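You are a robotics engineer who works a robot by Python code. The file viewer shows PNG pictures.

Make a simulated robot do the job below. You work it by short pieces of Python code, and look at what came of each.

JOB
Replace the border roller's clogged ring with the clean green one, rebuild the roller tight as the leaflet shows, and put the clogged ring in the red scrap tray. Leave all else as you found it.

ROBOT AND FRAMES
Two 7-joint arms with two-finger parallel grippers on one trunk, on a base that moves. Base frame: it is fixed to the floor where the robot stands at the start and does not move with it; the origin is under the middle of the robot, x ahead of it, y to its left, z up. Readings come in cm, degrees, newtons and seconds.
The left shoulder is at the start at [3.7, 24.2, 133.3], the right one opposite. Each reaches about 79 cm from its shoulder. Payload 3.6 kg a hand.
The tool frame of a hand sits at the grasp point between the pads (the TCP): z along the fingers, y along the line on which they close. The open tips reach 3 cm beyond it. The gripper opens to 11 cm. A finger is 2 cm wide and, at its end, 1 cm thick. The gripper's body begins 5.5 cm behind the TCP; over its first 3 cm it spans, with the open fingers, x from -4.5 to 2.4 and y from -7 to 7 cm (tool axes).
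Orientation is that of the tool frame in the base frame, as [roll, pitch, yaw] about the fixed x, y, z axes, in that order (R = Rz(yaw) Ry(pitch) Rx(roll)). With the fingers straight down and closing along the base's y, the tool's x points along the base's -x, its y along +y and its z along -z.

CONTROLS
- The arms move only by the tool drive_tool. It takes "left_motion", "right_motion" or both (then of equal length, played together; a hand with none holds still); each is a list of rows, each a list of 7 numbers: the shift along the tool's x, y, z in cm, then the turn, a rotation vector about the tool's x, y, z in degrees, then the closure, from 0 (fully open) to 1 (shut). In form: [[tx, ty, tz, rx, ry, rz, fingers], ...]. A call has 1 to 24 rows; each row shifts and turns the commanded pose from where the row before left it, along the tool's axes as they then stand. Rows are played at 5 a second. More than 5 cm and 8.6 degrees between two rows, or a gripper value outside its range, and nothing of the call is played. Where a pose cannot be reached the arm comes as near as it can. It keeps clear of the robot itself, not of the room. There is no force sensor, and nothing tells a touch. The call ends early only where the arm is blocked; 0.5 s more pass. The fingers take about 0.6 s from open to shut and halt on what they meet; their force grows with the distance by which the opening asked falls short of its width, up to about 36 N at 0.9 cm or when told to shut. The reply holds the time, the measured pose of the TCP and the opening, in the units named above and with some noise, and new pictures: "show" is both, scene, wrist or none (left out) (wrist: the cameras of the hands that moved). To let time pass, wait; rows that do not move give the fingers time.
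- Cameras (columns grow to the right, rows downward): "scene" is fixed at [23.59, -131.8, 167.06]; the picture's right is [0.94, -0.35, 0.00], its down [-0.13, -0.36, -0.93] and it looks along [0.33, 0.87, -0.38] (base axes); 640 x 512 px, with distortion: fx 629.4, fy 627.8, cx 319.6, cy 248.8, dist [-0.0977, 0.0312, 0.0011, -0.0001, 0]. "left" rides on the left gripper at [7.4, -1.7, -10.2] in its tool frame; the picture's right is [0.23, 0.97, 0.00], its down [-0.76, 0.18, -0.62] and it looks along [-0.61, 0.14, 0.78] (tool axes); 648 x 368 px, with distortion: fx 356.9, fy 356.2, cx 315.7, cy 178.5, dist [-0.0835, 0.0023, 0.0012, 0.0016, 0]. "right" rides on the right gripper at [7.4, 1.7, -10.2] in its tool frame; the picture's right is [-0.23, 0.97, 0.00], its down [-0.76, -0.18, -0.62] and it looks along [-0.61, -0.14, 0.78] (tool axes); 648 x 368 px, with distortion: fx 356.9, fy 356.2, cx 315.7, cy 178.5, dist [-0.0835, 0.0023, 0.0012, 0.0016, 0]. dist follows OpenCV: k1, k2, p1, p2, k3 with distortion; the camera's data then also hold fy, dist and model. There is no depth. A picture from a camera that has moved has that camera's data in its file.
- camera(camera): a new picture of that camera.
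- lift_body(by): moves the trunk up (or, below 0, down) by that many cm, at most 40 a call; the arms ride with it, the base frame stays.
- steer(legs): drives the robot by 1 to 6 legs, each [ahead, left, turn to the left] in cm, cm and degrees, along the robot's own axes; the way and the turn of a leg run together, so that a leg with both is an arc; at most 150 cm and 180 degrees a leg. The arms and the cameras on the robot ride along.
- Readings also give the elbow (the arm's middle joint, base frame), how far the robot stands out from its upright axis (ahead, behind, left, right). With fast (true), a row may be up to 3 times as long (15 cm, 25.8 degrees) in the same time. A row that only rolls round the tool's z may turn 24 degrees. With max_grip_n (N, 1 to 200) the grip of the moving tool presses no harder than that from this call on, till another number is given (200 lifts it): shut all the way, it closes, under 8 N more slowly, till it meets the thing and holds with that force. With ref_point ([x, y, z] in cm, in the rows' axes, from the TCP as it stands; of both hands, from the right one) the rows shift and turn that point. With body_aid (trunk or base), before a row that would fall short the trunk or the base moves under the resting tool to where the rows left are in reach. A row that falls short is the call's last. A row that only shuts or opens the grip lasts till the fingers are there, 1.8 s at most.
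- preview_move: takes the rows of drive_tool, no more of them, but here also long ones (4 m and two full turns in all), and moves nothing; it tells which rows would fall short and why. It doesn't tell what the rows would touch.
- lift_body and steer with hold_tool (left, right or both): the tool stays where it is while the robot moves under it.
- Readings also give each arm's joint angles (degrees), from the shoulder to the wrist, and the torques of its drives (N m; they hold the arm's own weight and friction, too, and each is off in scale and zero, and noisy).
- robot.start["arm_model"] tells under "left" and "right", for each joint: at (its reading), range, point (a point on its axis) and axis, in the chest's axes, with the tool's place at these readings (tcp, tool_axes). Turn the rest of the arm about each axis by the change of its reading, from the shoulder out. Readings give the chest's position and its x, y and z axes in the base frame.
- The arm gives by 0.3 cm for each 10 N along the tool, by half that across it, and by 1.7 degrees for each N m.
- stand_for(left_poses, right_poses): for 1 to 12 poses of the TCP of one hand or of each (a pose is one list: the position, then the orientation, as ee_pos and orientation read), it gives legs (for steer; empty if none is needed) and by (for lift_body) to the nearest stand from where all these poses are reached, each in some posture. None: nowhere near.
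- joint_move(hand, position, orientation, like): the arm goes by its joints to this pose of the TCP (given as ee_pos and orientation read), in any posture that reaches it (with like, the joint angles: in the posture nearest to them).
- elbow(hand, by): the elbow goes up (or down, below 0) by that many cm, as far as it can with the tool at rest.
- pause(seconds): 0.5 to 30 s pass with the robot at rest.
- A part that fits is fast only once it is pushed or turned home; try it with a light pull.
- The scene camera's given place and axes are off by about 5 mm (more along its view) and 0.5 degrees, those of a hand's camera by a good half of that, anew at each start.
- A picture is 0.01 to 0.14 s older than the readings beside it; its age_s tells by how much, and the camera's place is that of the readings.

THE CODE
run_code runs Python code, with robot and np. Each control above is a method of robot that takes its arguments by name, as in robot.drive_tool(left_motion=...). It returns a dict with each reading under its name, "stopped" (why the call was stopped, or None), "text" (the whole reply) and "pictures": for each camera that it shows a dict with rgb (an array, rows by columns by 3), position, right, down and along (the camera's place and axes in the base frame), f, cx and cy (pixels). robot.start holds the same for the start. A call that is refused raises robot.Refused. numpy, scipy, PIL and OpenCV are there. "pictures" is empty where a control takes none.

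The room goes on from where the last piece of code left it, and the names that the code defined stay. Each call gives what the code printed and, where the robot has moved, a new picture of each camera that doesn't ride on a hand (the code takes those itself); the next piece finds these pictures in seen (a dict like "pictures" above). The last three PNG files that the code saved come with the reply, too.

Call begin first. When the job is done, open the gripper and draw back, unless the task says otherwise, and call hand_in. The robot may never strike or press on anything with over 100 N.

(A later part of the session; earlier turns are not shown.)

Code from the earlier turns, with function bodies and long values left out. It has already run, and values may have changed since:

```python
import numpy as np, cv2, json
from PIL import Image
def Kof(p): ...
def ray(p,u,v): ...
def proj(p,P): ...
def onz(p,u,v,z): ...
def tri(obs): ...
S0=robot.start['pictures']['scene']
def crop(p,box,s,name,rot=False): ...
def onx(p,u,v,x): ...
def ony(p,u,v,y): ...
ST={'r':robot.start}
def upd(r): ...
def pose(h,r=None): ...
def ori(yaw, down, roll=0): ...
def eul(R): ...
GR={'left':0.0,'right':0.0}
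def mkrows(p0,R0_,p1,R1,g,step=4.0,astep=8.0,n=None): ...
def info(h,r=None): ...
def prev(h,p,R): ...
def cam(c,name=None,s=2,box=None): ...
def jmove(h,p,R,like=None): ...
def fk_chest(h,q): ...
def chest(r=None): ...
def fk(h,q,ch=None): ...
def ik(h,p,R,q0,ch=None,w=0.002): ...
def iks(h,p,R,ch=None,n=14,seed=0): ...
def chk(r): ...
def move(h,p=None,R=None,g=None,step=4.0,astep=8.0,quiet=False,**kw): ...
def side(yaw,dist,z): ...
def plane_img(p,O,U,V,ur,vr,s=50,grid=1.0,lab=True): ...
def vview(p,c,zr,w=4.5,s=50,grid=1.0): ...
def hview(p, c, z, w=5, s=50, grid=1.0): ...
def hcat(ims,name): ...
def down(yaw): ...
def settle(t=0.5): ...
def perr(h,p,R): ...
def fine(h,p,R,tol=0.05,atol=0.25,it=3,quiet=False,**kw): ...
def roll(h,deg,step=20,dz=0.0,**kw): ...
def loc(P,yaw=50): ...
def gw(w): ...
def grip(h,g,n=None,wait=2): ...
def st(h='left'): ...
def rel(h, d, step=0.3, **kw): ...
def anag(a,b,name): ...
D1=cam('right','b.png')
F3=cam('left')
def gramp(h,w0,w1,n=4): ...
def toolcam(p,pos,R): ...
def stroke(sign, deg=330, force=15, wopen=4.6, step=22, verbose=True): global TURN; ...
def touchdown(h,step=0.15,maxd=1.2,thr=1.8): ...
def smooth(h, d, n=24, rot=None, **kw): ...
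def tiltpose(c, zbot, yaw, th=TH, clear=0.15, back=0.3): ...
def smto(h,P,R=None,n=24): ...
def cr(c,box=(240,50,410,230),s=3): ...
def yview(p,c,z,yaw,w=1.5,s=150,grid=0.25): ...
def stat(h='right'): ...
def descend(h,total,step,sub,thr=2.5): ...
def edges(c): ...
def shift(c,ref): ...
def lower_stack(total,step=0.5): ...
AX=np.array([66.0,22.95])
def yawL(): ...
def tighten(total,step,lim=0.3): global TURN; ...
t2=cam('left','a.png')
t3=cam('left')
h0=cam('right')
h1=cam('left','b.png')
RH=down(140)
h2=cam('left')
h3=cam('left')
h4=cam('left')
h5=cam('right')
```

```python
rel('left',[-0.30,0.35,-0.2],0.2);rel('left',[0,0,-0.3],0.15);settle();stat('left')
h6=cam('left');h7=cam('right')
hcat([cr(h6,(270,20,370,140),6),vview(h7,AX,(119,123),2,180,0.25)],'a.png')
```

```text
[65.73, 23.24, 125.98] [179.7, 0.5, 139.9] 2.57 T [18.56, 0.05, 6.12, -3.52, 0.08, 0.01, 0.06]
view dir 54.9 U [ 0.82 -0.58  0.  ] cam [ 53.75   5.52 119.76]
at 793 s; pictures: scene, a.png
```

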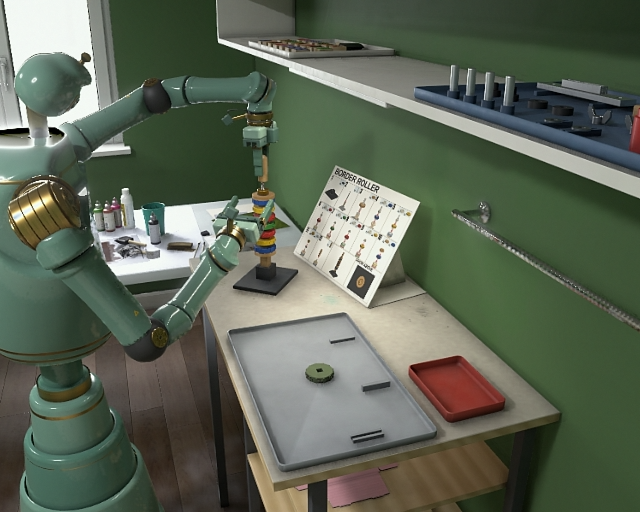

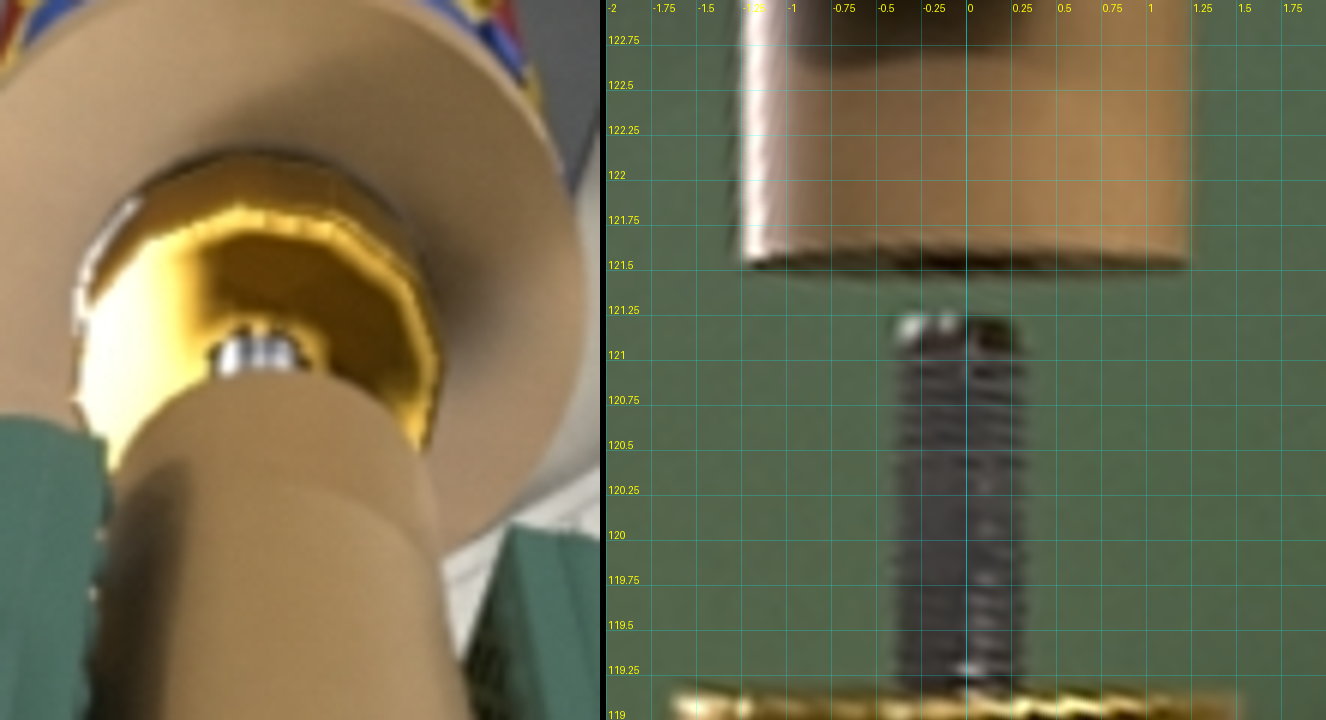

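```python
rel('left',[-0.06,-0.08,-0.1]);stat('left')
rs=[cam('right')]
ok=descend('left',1.6,0.2,0.1,thr=2.5)
rs.append(cam('right'));h8=cam('left')
hcat([vview(c,AX,(118,123),2,110,0.25) for c in rs]+[cr(h8,(270,20,370,140),4.5)],'a.png')
```

```text
[65.6, 23.22, 125.94] [179.7, 0.5, 139.9] 2.57 T [18.33, 0.33, 6.16, -3.56, 0.07, 0.03, 0.07]
[65.6, 23.17, 125.86] [179.7, 0.5, 139.9] 2.57 T [18.57, -0.51, 6.19, -3.89, 0.15, -0.05, 0.02]
[65.69, 23.15, 125.53] [179.7, 0.5, 139.9] 2.57 T [18.11, 0.18, 6.13, -3.34, 0.07, 0.05, 0.06]
[65.72, 23.12, 125.33] [179.8, 0.5, 139.9] 2.57 T [18.43, -0.47, 6.13, -3.4, 0.0, 0.06, 0.07]
[65.64, 23.21, 125.19] [179.7, 0.5, 139.9] 2.57 T [18.16, 0.42, 6.25, -3.26, 0.04, 0.05, 0.06]
[65.78, 23.11, 124.95] [179.7, 0.5, 139.9] 2.57 T [17.88, 0.28, 6.16, -3.35, -0.02, 0.11, 0.08]
[65.64, 23.08, 124.78] [179.7, 0.5, 139.9] 2.57 T [17.97, 0.37, 6.28, -3.78, 0.1, -0.03, 0.03]
[65.74, 23.07, 124.52] [179.7, 0.5, 139.9] 2.57 T [18.24, 0.22, 6.44, -3.32, 0.04, 0.07, 0.03]
[65.76, 23.05, 124.32] [179.7, 0.5, 139.9] 2.57 T [18.8, 0.2, 6.21, -3.38, 0.08, 0.02, 0.08]
view dir 54.9 U [ 0.82 -0.58  0.  ] cam [ 53.75   5.52 119.76]
view dir 54.9 U [ 0.82 -0.58  0.  ] cam [ 53.75   5.53 119.76]
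at 799 s; pictures: scene, a.png
```

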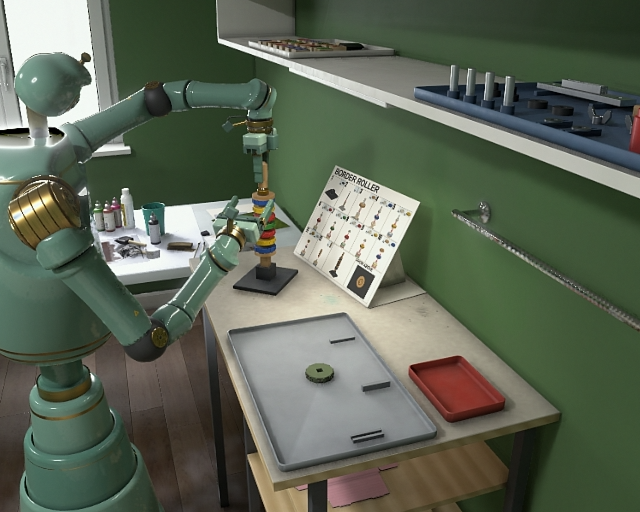

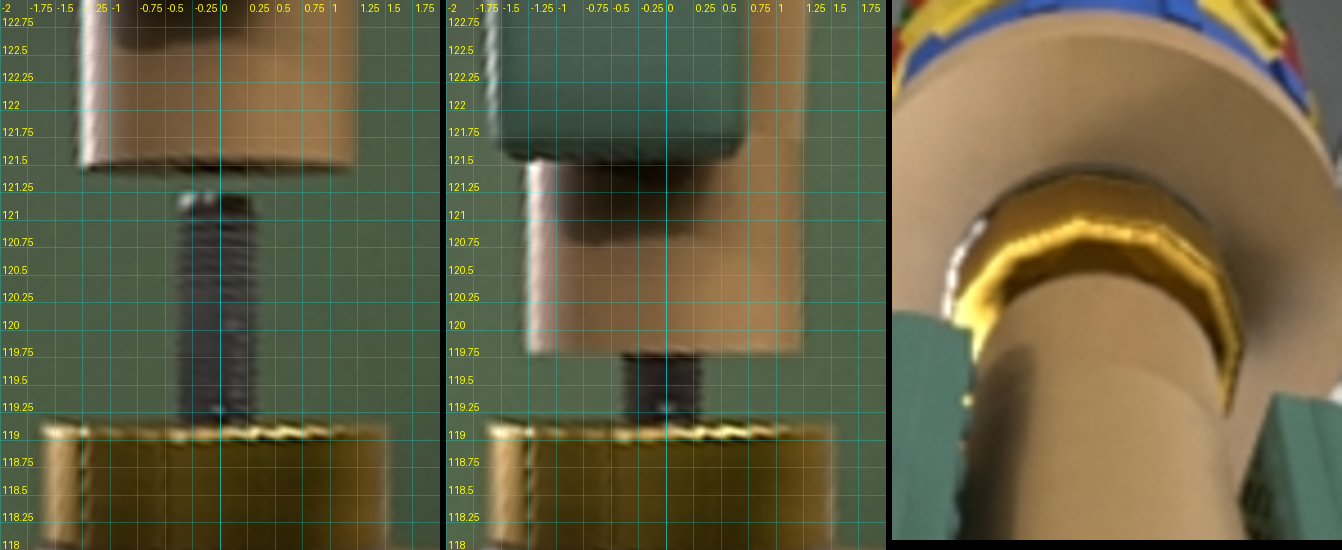

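```python
rs=[]
for i in range(7):
    rel('left',[0,0,-0.15],0.15);stat('left');rs.append(cam('right'))
    if ST['r']['left_joint torques'][0]<8: break
import io,contextlib
with contextlib.redirect_stdout(io.StringIO()):
    hcat([vview(c,AX,(118.5,120.5),0.62,150,0.25) for c in rs],'a.png')
```

```text
[65.78, 23.23, 124.24] [179.8, 0.5, 139.9] 2.57 T [18.22, -0.61, 6.35, -3.58, -0.01, 0.06, 0.02]
[65.71, 23.16, 124.12] [179.7, 0.5, 139.9] 2.57 T [18.29, 0.27, 6.4, -3.39, 0.05, 0.06, 0.04]
[65.83, 23.18, 123.86] [179.8, 0.5, 139.9] 2.57 T [18.32, 0.44, 6.29, -3.18, -0.08, 0.08, 0.05]
[65.86, 23.18, 123.81] [179.8, 0.5, 139.9] 2.57 T [16.62, -0.57, 5.32, -3.46, -0.04, -0.07, 0.07]
[65.84, 23.16, 123.84] [179.8, 0.5, 139.9] 2.57 T [15.05, 0.26, 4.83, -2.7, -0.16, 0.13, 0.09]
[65.81, 23.14, 123.83] [179.8, 0.5, 139.9] 2.57 T [13.78, -0.78, 4.33, -2.71, -0.1, 0.1, 0.11]
[65.78, 23.16, 123.83] [179.8, 0.6, 139.9] 2.57 T [12.09, -0.19, 3.54, -2.52, -0.12, 0.08, 0.02]
at 802 s; pictures: scene, a.png
```

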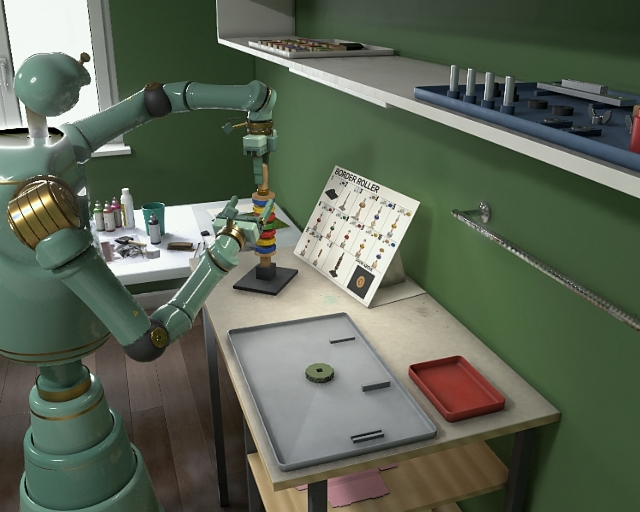

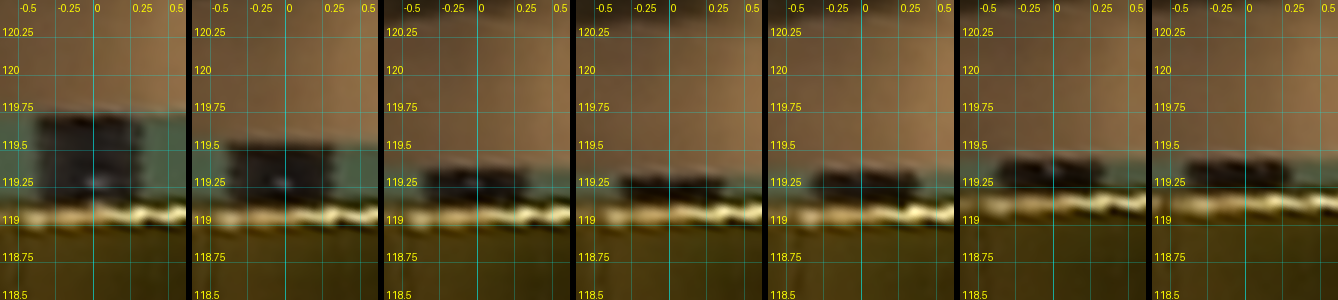

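```python
rs=[];tot=0
for i in range(4):
    rel('left',[0,0,-0.15],0.15);tot+=0.15;stat('left');rs.append(cam('right'))
    if ST['r']['left_joint torques'][0]<7: break
rel('left',[0,0,tot+0.55],0.2);stat('left');rs.append(cam('right'))
ps=[rs[-1]]
for i in range(3):
    rel('left',[0,0,0.2],0.1);stat('left');ps.append(cam('right'))
with contextlib.redirect_stdout(io.StringIO()):
    hcat([vview(c,AX,(118.5,120.5),0.62,150,0.25) for c in rs],'a.png')
    hcat([vview(c,AX,(116,121),1.7,95,0.5) for c in ps],'b.png')
```

```text
[65.78, 23.17, 123.83] [179.8, 0.6, 139.9] 2.57 T [10.65, -0.1, 2.89, -1.98, -0.24, 0.08, 0.01]
[65.58, 23.19, 123.86] [179.7, 0.6, 139.9] 2.57 T [10.53, -0.8, 2.31, -1.64, -0.02, 0.16, 0.05]
[65.56, 23.2, 123.86] [179.7, 0.7, 139.9] 2.57 T [7.82, -0.38, 1.4, -1.21, -0.03, 0.13, 0.05]
[65.56, 23.2, 123.86] [179.7, 0.7, 140.0] 2.57 T [6.83, -0.59, 0.79, -0.96, -0.01, 0.11, 0.09]
[65.67, 23.01, 123.89] [179.9, 0.4, 140.1] 2.57 T [18.49, -0.48, 6.31, -3.6, 0.01, -0.12, 0.06]
[65.65, 23.01, 123.89] [179.9, 0.4, 140.1] 2.57 T [20.72, 0.43, 7.28, -3.83, -0.07, -0.06, 0.07]
[65.82, 23.29, 123.9] [180.0, 0.4, 140.1] 2.57 T [22.35, -0.35, 7.96, -4.27, -0.01, -0.14, 0.04]
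[65.68, 23.13, 124.32] [179.9, 0.4, 140.1] 2.57 T [22.05, -0.41, 7.72, -4.32, 0.06, -0.06, 0.07]
at 807 s; pictures: scene, a.png, b.png
```

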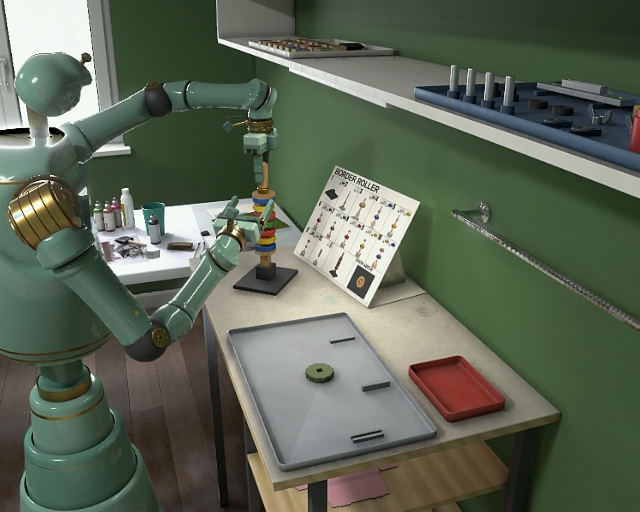

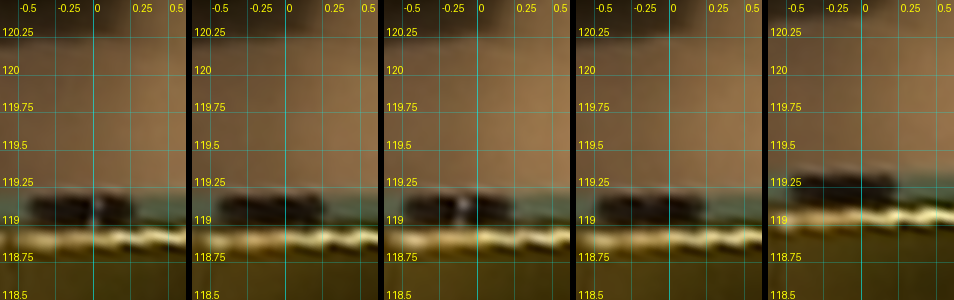

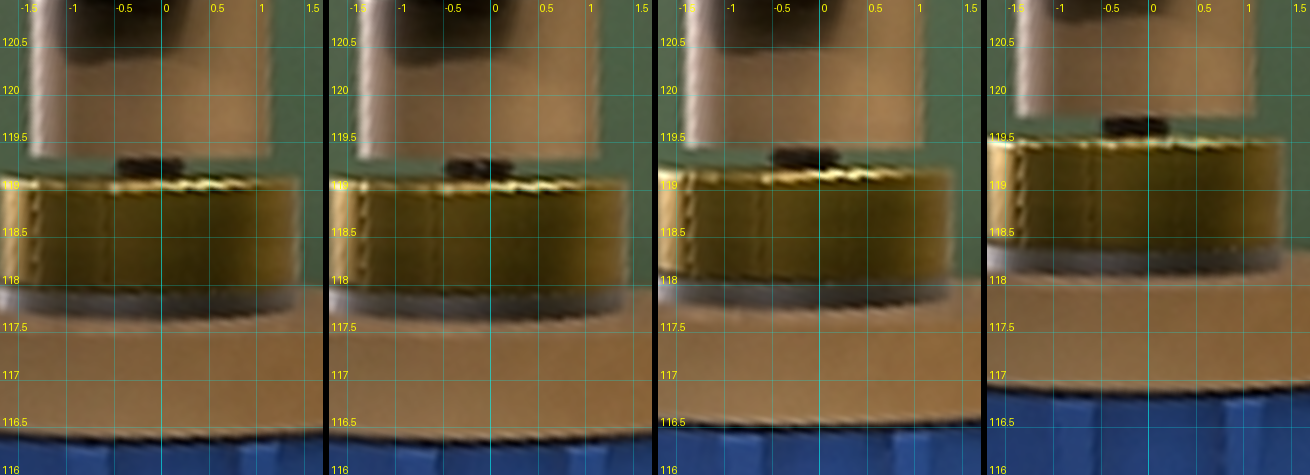

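```python
rel('left',[0,0,-0.6],0.15);stat('left')
rel('left',[0,0,-0.3],0.15);stat('left')
rel('left',[0,0,0.25],0.15);stat('left')
gramp('left',2.6,3.6,4);gramp('left',4.5,7,2)
rel('left',[0,0,6.5],1.3)
move('left',[52,42,131],down(160),step=3)
settle();f1=cam('right')
move('right',side(50,16,113),ori(50,-8),step=2,astep=4);settle()
f2=cam('right','b.png')
hcat([vview(D1,AX,(115,123),3.2,100,0.5),vview(f1,AX,(115,123),3.2,100,0.5)],'a.png')
```

```text
[65.8, 23.18, 123.83] [179.8, 0.4, 140.1] 2.57 T [19.34, -0.47, 6.97, -3.49, -0.01, 0.14, 0.1]
[65.7, 23.24, 123.87] [179.8, 0.5, 140.1] 2.57 T [16.0, 0.1, 5.61, -2.8, 0.0, 0.11, 0.03]
[65.66, 23.19, 123.88] [179.7, 0.5, 140.0] 2.57 T [17.53, -0.41, 5.88, -3.46, 0.32, -0.02, 0.03]
[65.56, 23.21, 123.84] [179.7, 0.4, 140.0] 3.63 J7 37.8 T [18.68, 0.18, 6.22, -3.34, 0.09, -0.03, 0.07]
[65.72, 23.17, 123.74] [179.7, 0.4, 139.9] 7.03 J7 37.7 T [17.97, -0.61, 6.31, -3.56, 0.03, 0.04, 0.02]
left pos [52.05, 42.44, 130.93] ori [-179.7, 0.0, 159.8] w 7.03 J [141.5, 57.8, -118.2, 98.8, 159.5, -124.4, 60.6] elb [27.85, 57.31, 143.92] t 814.9 stop None
right pos [55.68, 10.71, 113.04] ori [-0.4, -82.4, -130.0] w 8.94 J [26.3, 24.0, -50.6, 114.5, -2.2, -15.5, -137.5] elb [27.32, -27.01, 103.87] t 816.6 stop None
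view dir 53.4 U [ 0.8 -0.6  0. ] cam [ 52.26   4.45 118.33]
view dir 54.5 U [ 0.81 -0.58  0.  ] cam [ 53.55   5.49 119.75]
at 817 s; pictures: scene, b.png, a.png
```

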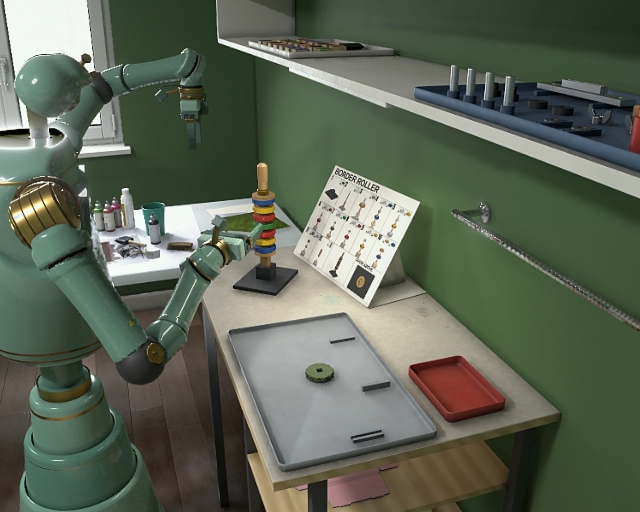

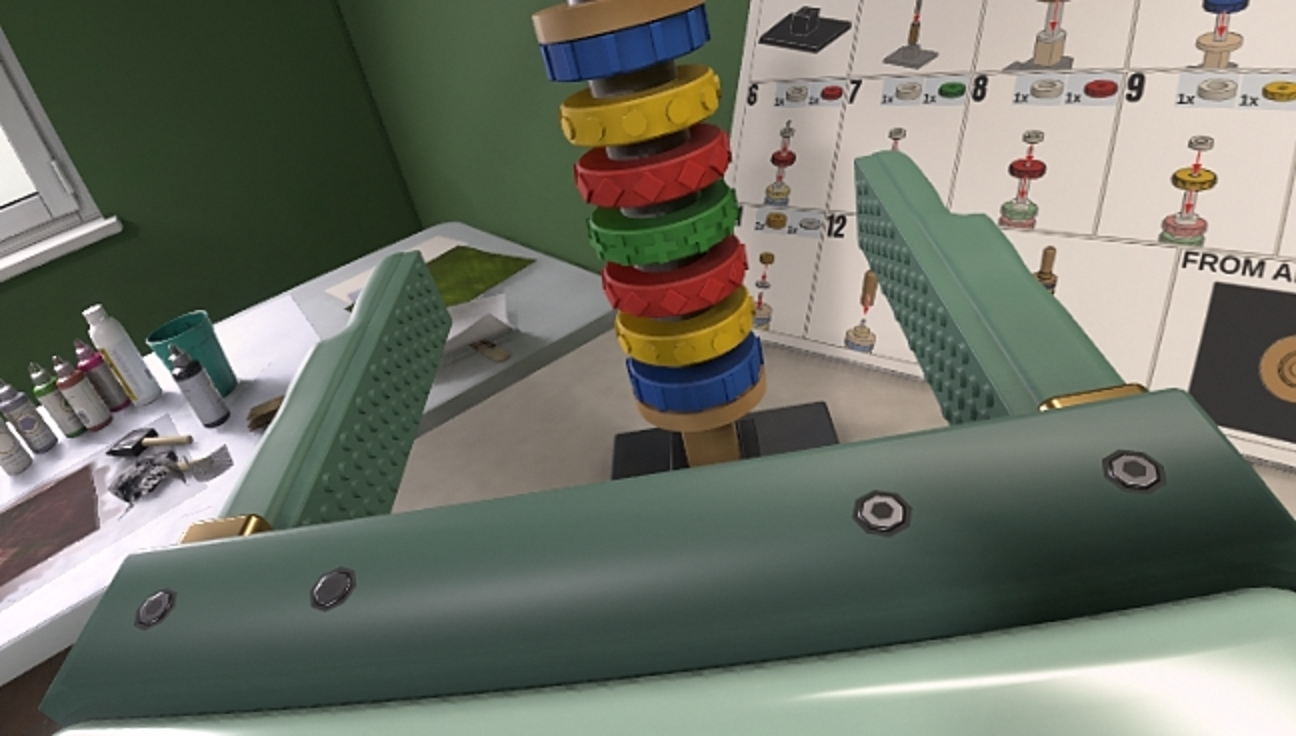

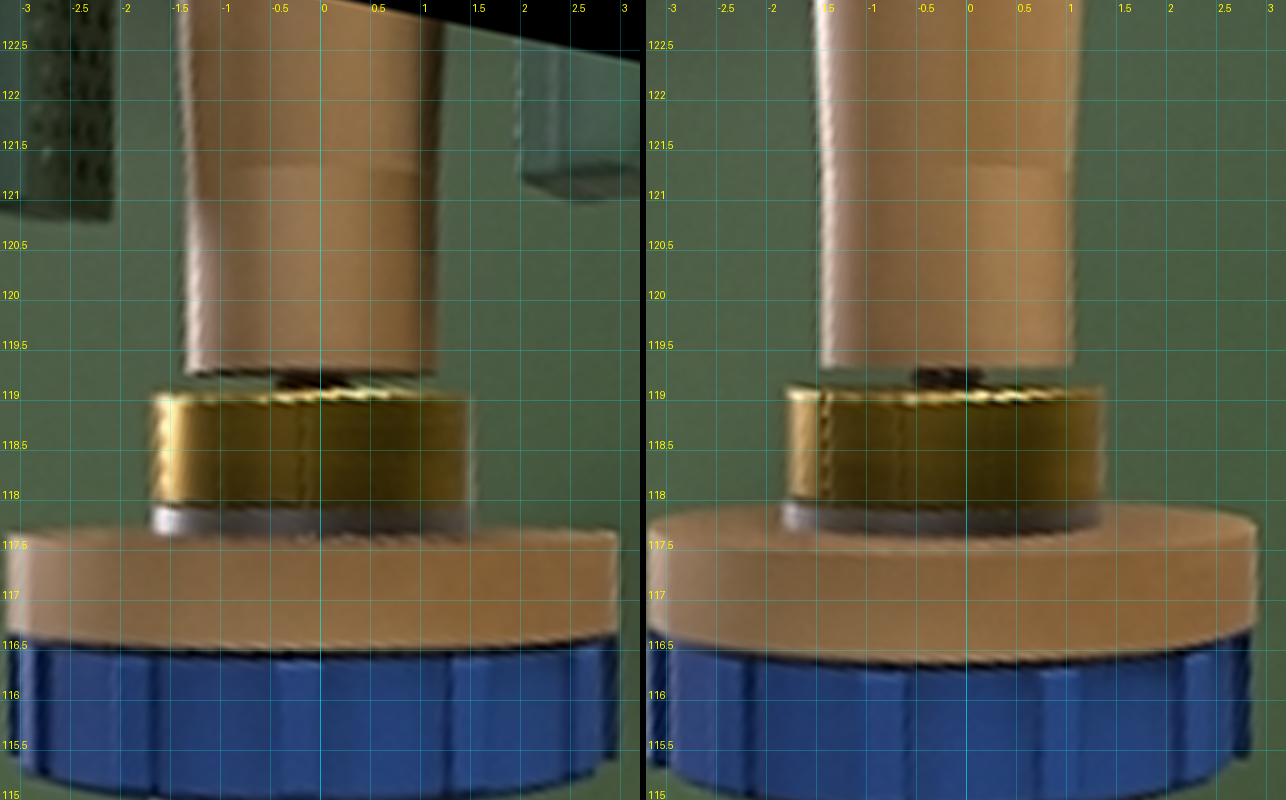

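```python
move('right',[54,-6,116],ori(15,25),step=3,astep=6)
move('left',[46,50,134],down(170),step=3)
Pr,Rr_=tiltpose((87,-42),92.3,-3,th=42);Pc,Rc_=tiltpose((63,-27),92.35,-3,th=42)
print(robot.stand_for(right_poses=[[*map(float,Pr),*eul(Rr_)],[*map(float,Pr+[0,0,8]),*eul(Rr_)],[*map(float,Pc),*eul(Rc_)]])['text'])
r=upd(robot.steer(legs=[[2,-22,0]]));chk(r)
r=upd(robot.lift_body(by=-8));chk(r)
info('left');info('right');print(chest()[0],r['robot x, y, heading'])
q=np.array(r['right_joint angles'])
for P in (Pc+[0,0,5],Pc,Pr+[0,0,8],Pr):
    q,e=ik('right',P,Rr_,q);print(P,np.round(q),round(e,2),fk('right',q)[2][3])
```

```text
right pos [54.02, -5.91, 116.02] ori [179.6, -65.2, 15.6] w 8.94 J [26.0, 29.9, -32.9, 142.9, 38.2, -100.7, -112.9] elb [26.94, -30.47, 105.74] t 819.8 stop None
!! left hand out of reach, approached as far as the arm can: row 4 (row 4: joint 1, 3, 5 at its end (1 is at the shoulder); short by 2.3 cm and 2.0 degrees)
STOP None
left pos [47.28, 48.3, 133.04] ori [179.6, 0.4, 168.1] w 7.03 J [169.2, 61.1, -145.9, 101.9, 163.8, -123.4, 58.0] elb [20.86, 58.95, 146.12] t 821.1 stop None
legs: [[15.0, -15.0, 0.0]]
by: 0.0
left pos [50.59, 26.43, 123.65] ori [-179.9, -1.7, 168.3] w 7.03 J [169.8, 62.4, -144.7, 102.8, 163.8, -124.7, 59.6] elb [24.81, 37.35, 136.87] t 824.5 stop None
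right pos [56.89, -27.86, 106.61] ori [-178.4, -62.8, 14.2] w 8.94 J [38.6, 41.7, -46.3, 143.9, 39.5, -98.6, -97.6] elb [32.76, -57.1, 102.57] t 824.5 stop None
[ 16.2  -13.8  122.45] [11.82, -13.97, 0.0]
[ 61.74 -26.93 100.25] [  73.   37.  -83.  125.   58. -112.  -58.] 0.0 [ 42.53 -54.66 111.77]
[ 61.74 -26.93  95.25] [  55.   35.  -72.  121.   45. -108.  -68.] 0.0 [ 39.08 -53.68 104.98]
[ 85.74 -41.93 103.2 ] [  83.   34.  -77.   64.   63.  -60. -120.] 0.0 [ 45.15 -52.85 116.56]
[ 85.74 -41.93  95.2 ] [  78.   31.  -82.   57.   56.  -48. -120.] 0.0 [ 45.11 -51.34 113.47]
at 825 s; pictures: scene
```

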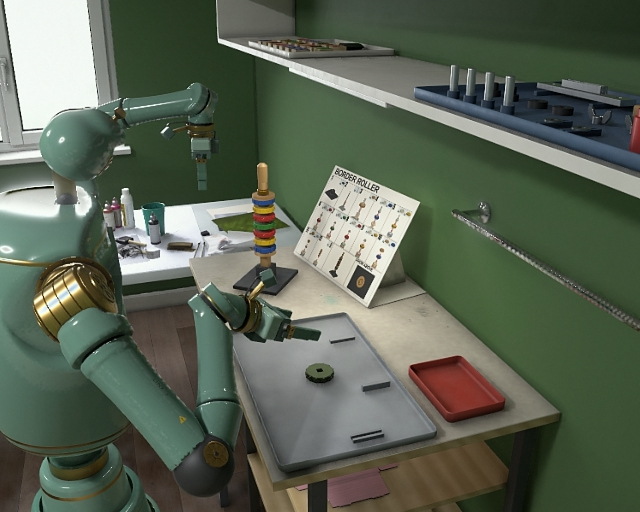

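```python
move('left',[54,40,122],down(168),step=3)
r=upd(robot.elbow(hand='right',by=12));chk(r);info('right')
GR['right']=gw(8.5)
move('right',Pc+[0,0,5],Rc_,step=2,astep=5)
fine('right',Pc+[0,0,3],Rc_,it=1,step=1)
g1=cam('right','b.png')
hview(g1,(63,-27),93.75,3.5,100,0.5).save('a.png')
```

```text
left pos [54.09, 39.83, 121.79] ori [179.9, -0.3, 168.2] w 7.03 J [148.3, 71.2, -123.0, 78.0, 156.3, -141.2, 47.1] elb [26.97, 38.91, 130.76] t 826.2 stop None
right pos [56.93, -27.77, 106.42] ori [-178.5, -63.0, 14.1] w 8.94 J [75.3, 53.1, -85.9, 143.9, 37.8, -92.1, -71.5] elb [38.0, -61.53, 114.71] t 827.5 stop None
right pos [61.74, -27.03, 100.27] ori [180.0, -47.8, -3.2] w 8.44 J [73.6, 37.7, -83.6, 124.8, 59.2, -111.7, -57.2] elb [42.78, -55.28, 112.28] t 829.0 stop None
right at [ 61.66 -26.74  98.17] err [ 0.08 -0.19  0.08] [0.22 0.29 0.12] J [71.3, 37.1, -85.4, 123.4, 54.3, -109.7, -57.3] w 8.44
at 832 s; pictures: scene, b.png, a.png
```

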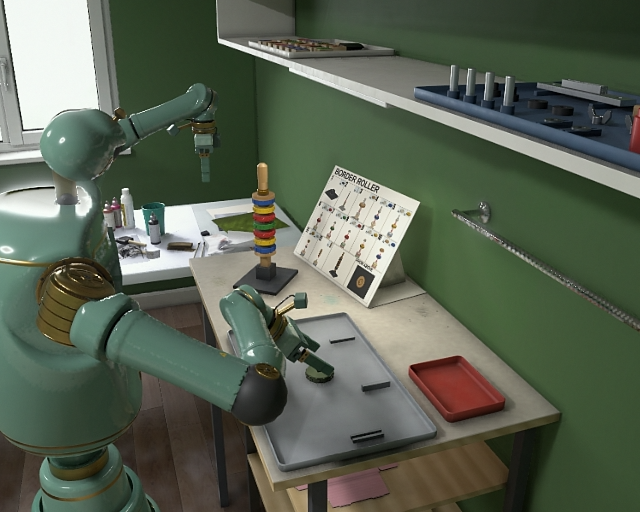

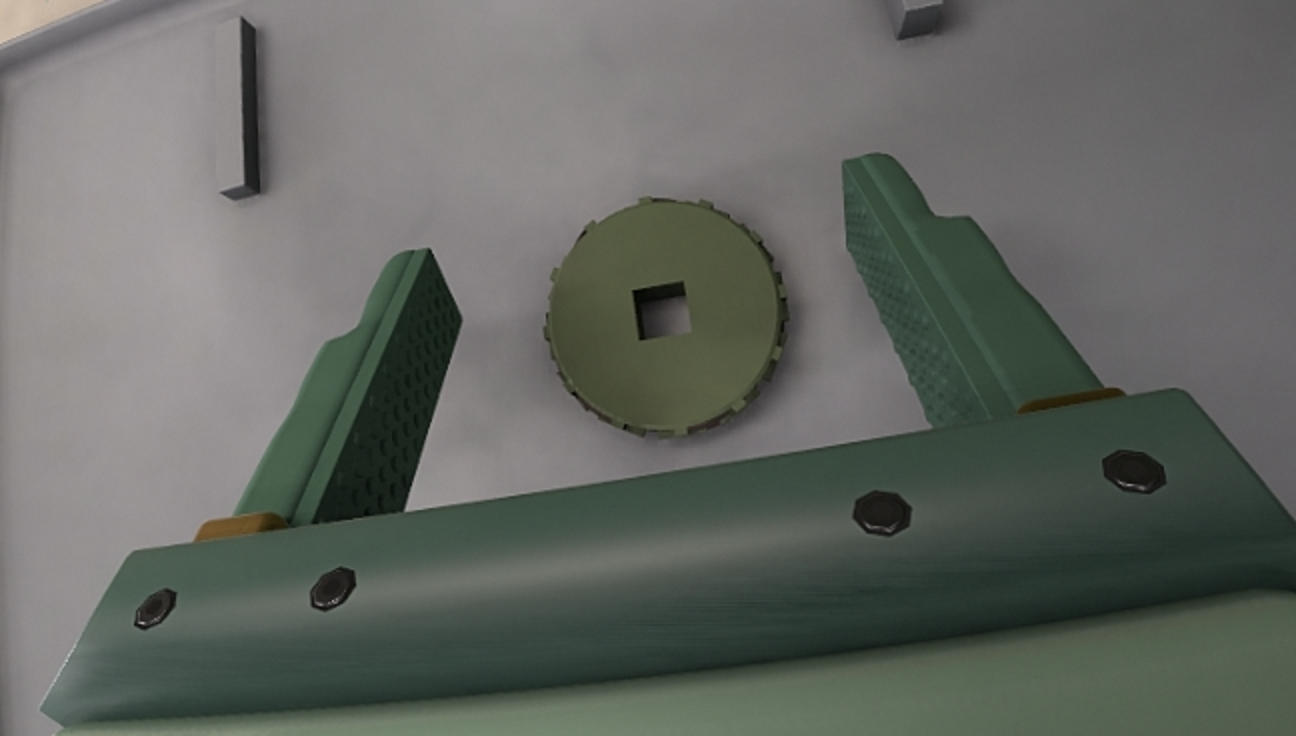

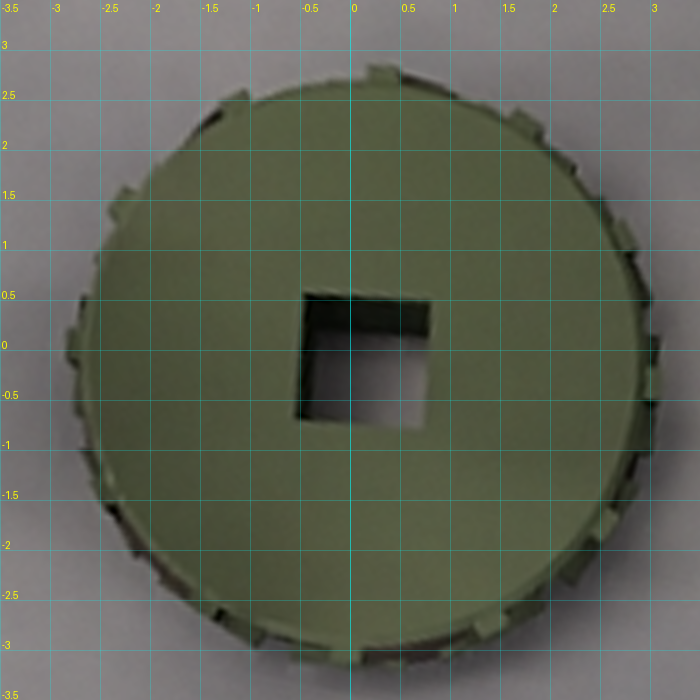

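```python
Pc,Rc_=tiltpose((62.9,-26.95),92.35,-3,th=42,clear=0.18,back=0.2)
move('right',Pc+[0,0,0.6],Rc_,step=0.8)
fine('right',Pc,Rc_,it=1)
grip('right',gw(6.6));grip('right',1.0,n=30);stat();CG=pose('right')
rel('right',[0,0,7],0.8)
Pr,Rr_=tiltpose((87,-42),92.3,-3,th=42,clear=0.18,back=0.2)
prev('right',Pr+[0,0,7],Rr_)
smto('right',Pr+[0,0,7],Rr_,n=20);settle()
g2=cam('right','b.png')
hview(g2,(87,-42),94.2,11,40,1).save('a.png')
```

```text
right pos [61.37, -27.06, 95.76] ori [179.8, -47.8, -2.7] w 8.44 J [69.3, 37.5, -87.3, 121.8, 49.8, -105.7, -58.5] elb [41.85, -54.81, 110.29] t 833.1 stop None
right at [ 61.6  -26.89  95.27] err [-0.06  0.01  0.01] [-0.34 -0.08  0.13] J [68.7, 37.0, -87.5, 120.9, 48.7, -105.0, -58.0] w 8.44
right pos [61.65, -26.87, 95.23] ori [-179.5, -47.9, -3.5] w 6.56 J [68.7, 37.0, -87.5, 120.8, 48.7, -104.9, -58.1] elb [42.08, -54.6, 109.89] t 835.5 stop None
right pos [61.58, -26.9, 95.28] ori [-179.8, -48.1, -3.4] w 5.82 J [68.7, 37.0, -87.5, 121.0, 48.6, -105.2, -58.0] elb [41.85, -54.64, 109.7] t 836.6 stop None
[61.58, -26.9, 95.28] [-179.8, -48.1, -3.4] 5.82 T [12.29, 0.9, 6.1, 2.56, -0.61, -0.34, 0.03]
every row is in reach
right pos [85.64, -41.76, 102.19] ori [-179.8, -48.1, -3.4] w 5.82 J [82.2, 33.5, -77.0, 64.6, 61.5, -59.2, -119.4] elb [45.27, -52.91, 115.81] t 843.3 stop None
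at 844 s; pictures: scene, b.png, a.png
```

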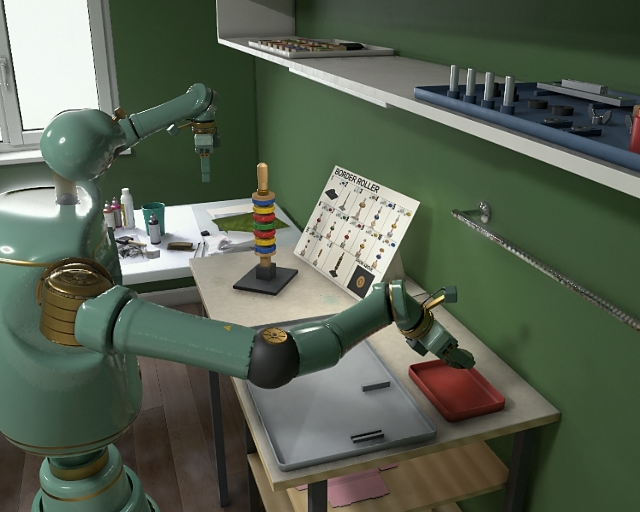

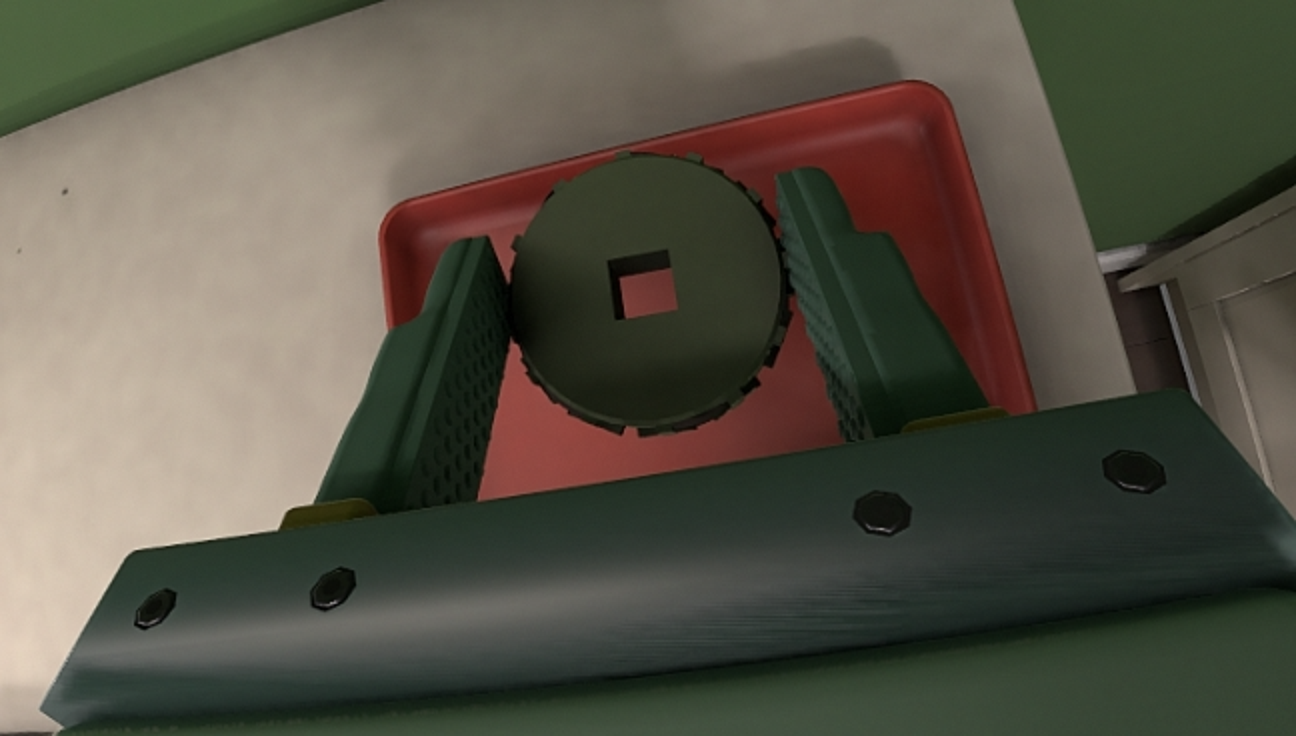

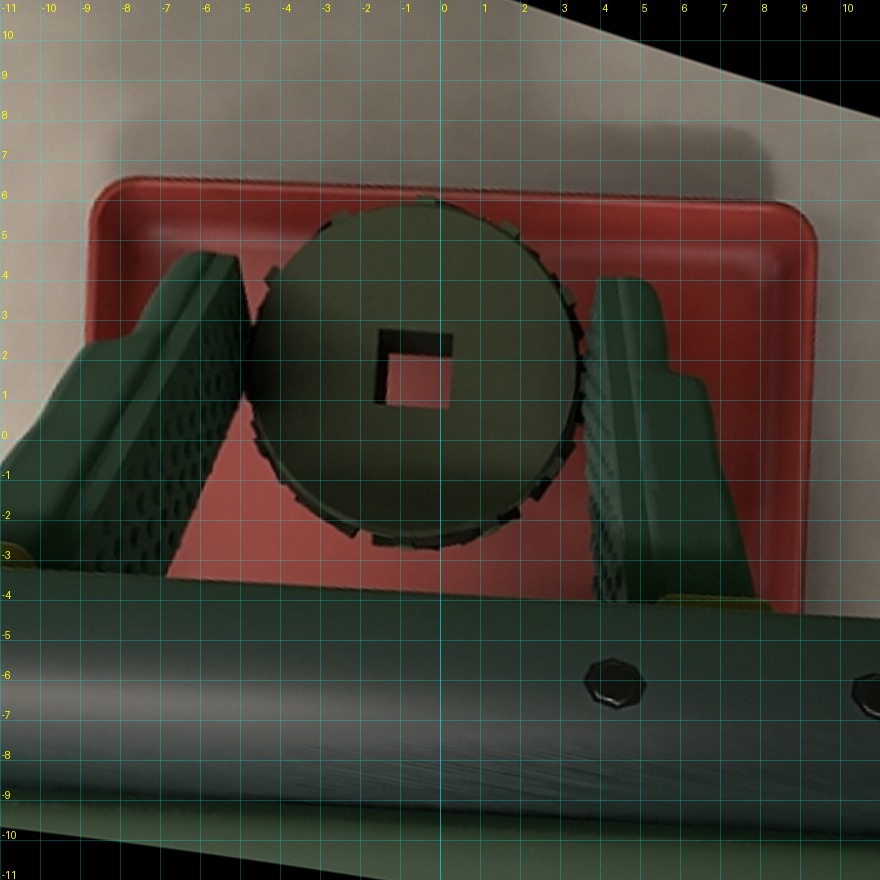

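```python
smto('right',[Pr[0],Pr[1]-0.1,95.9],Rr_,n=12)
touchdown('right',thr=1.8,maxd=1.2)
rel('right',[0,0,0.15]);stat()
gramp('right',5.8,6.8,4);gramp('right',7.2,7.8,2)
rel('right',[0,0,7],1.0)
move('right',[78,-42,110],ori(-3,38),step=2.5);settle()
g3=cam('right','b.png')
```

```text
right pos [85.65, -42.09, 96.05] ori [-179.7, -48.0, -2.9] w 5.82 J [76.9, 31.2, -78.1, 58.7, 55.9, -50.2, -121.3] elb [44.91, -51.84, 113.23] t 846.4 stop None
  z 95.77 dT -0.34
  z 95.67 dT -0.21
  z 95.4 dT -0.32
  z 95.32 dT -0.15
  z 95.31 dT -1.56
  z 95.3 dT -2.26
[85.63, -42.14, 95.3] [180.0, -48.0, -2.6] 5.82 T [14.94, 0.89, 4.23, 0.43, -0.19, 0.02, -0.04]
[85.69, -42.08, 95.3] [-179.9, -47.9, -2.7] 6.84 J7 -121.5 T [17.46, 1.62, 5.49, 1.19, -0.27, 0.28, 0.06]
[85.67, -42.13, 95.21] [-179.9, -47.9, -2.7] 7.84 J7 -121.8 T [16.99, 1.06, 5.33, 1.3, -0.27, 0.28, 0.08]
right pos [78.02, -42.22, 109.97] ori [179.6, -52.0, -3.0] w 7.84 J [86.1, 48.3, -75.9, 94.4, 63.2, -74.7, -103.3] elb [40.43, -59.36, 118.91] t 856.5 stop None
at 857 s; pictures: scene, b.png
```

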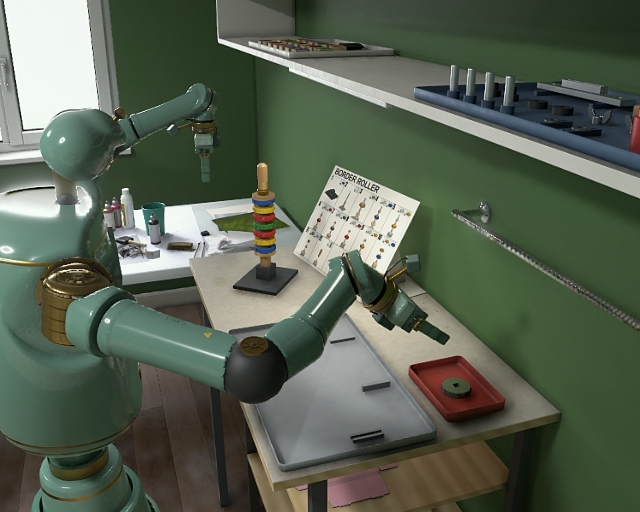

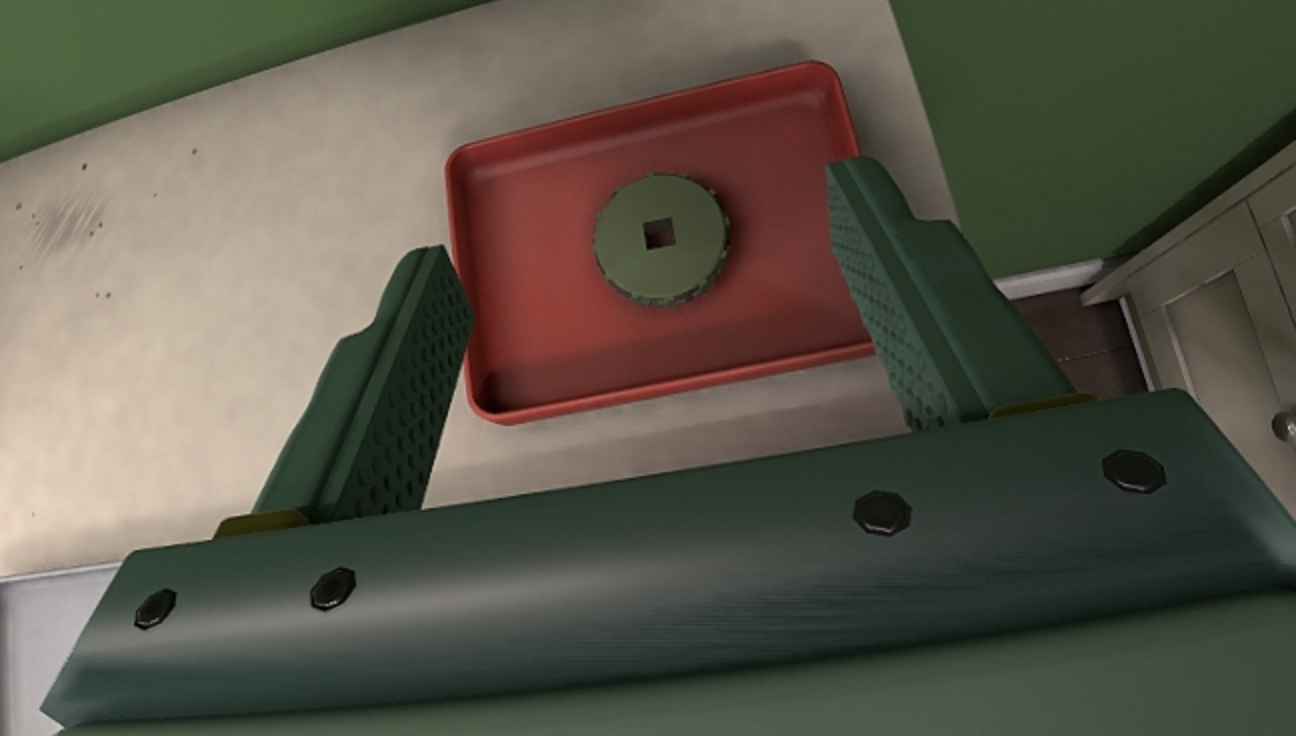

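```python
move('right',[64,-36,118],ori(5,35),g=0.0,step=3)
grip('left',0.0,wait=1)
r=upd(robot.lift_body(by=8));chk(r)
r=upd(robot.steer(legs=[[-14,4,0]]));chk(r);info('left');info('right')
settle(2)
fs=cam('scene')
hcat([cr(S0,(220,150,320,300),6),cr(fs,(220,150,320,300),6)],'a.png')
a=S0['rgb'].astype(float).mean(2);b=fs['rgb'].astype(float).mean(2)
Image.fromarray(np.dstack([a,b,b]).astype('u1')).resize((1280,1024),Image.BICUBIC).save('b.png')
```

```text
right pos [63.81, -35.91, 117.9] ori [-179.9, -55.0, 4.8] w 11.0 J [93.7, 58.3, -72.3, 129.6, 76.9, -94.8, -85.2] elb [37.06, -63.15, 122.21] t 858.6 stop None
left pos [54.17, 40.15, 121.94] ori [179.9, -0.3, 168.2] w 10.99 J [148.2, 71.2, -123.0, 78.0, 156.0, -141.0, 46.9] elb [26.99, 38.97, 131.05] t 859.1 stop None
left pos [39.95, 44.14, 129.96] ori [-179.9, 0.0, 168.5] w 10.99 J [134.6, 69.3, -111.4, 73.5, 155.0, -143.4, 47.7] elb [12.95, 42.53, 138.48] t 862.4 stop None
right pos [49.88, -31.75, 125.97] ori [-179.9, -55.0, 5.1] w 11.0 J [85.6, 55.5, -67.1, 125.6, 76.0, -95.7, -88.6] elb [22.54, -58.14, 128.77] t 862.4 stop None
at 864 s; pictures: scene, a.png, b.png
```

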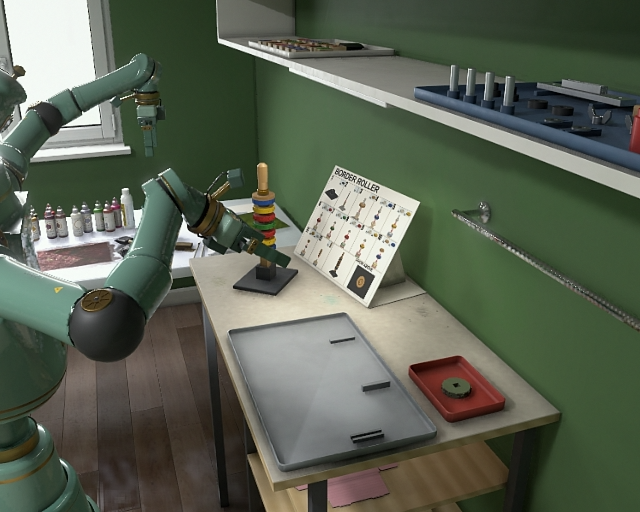

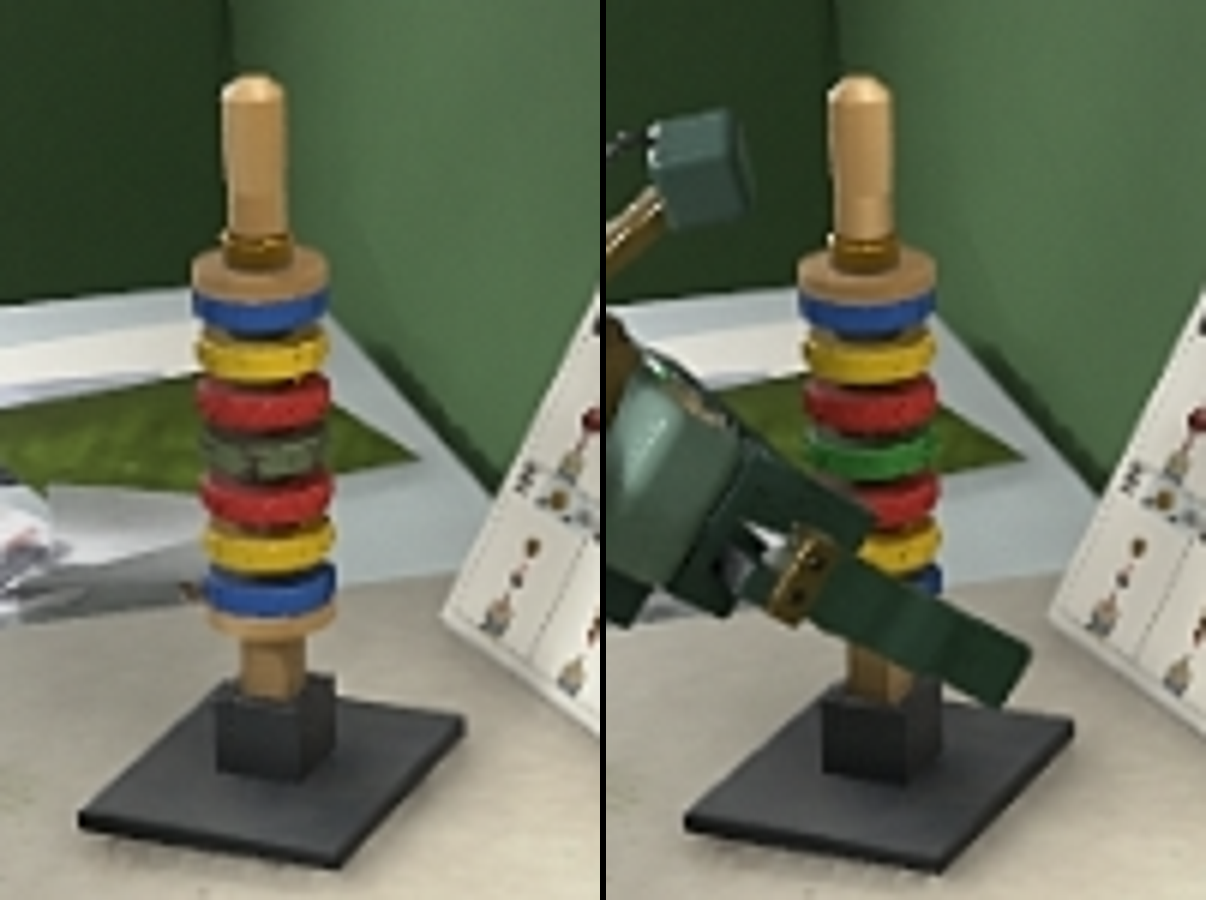

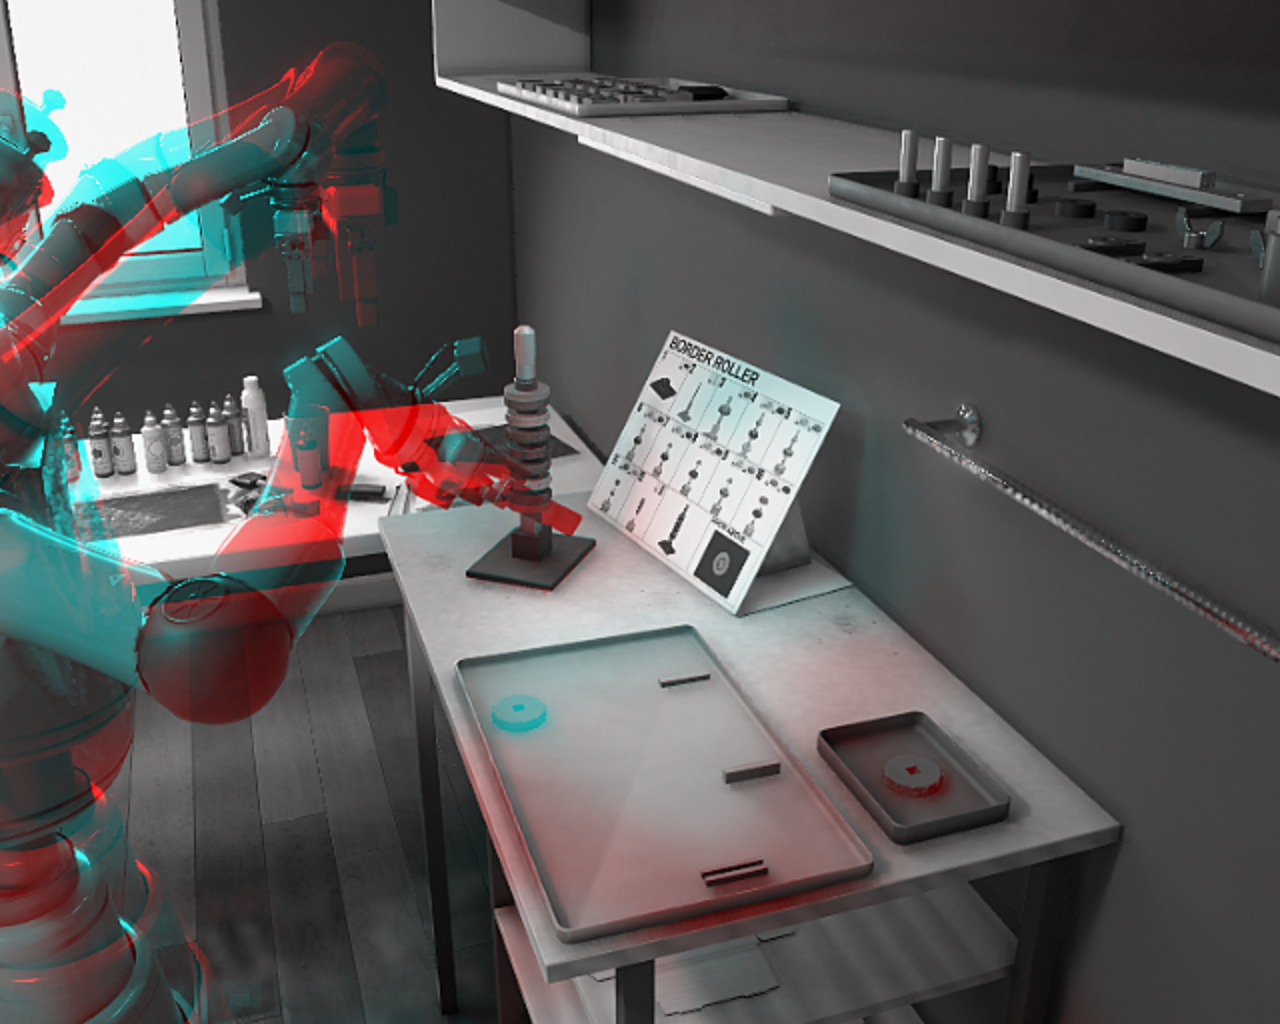

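Request:
hand_in()

```text
Handed in.
```

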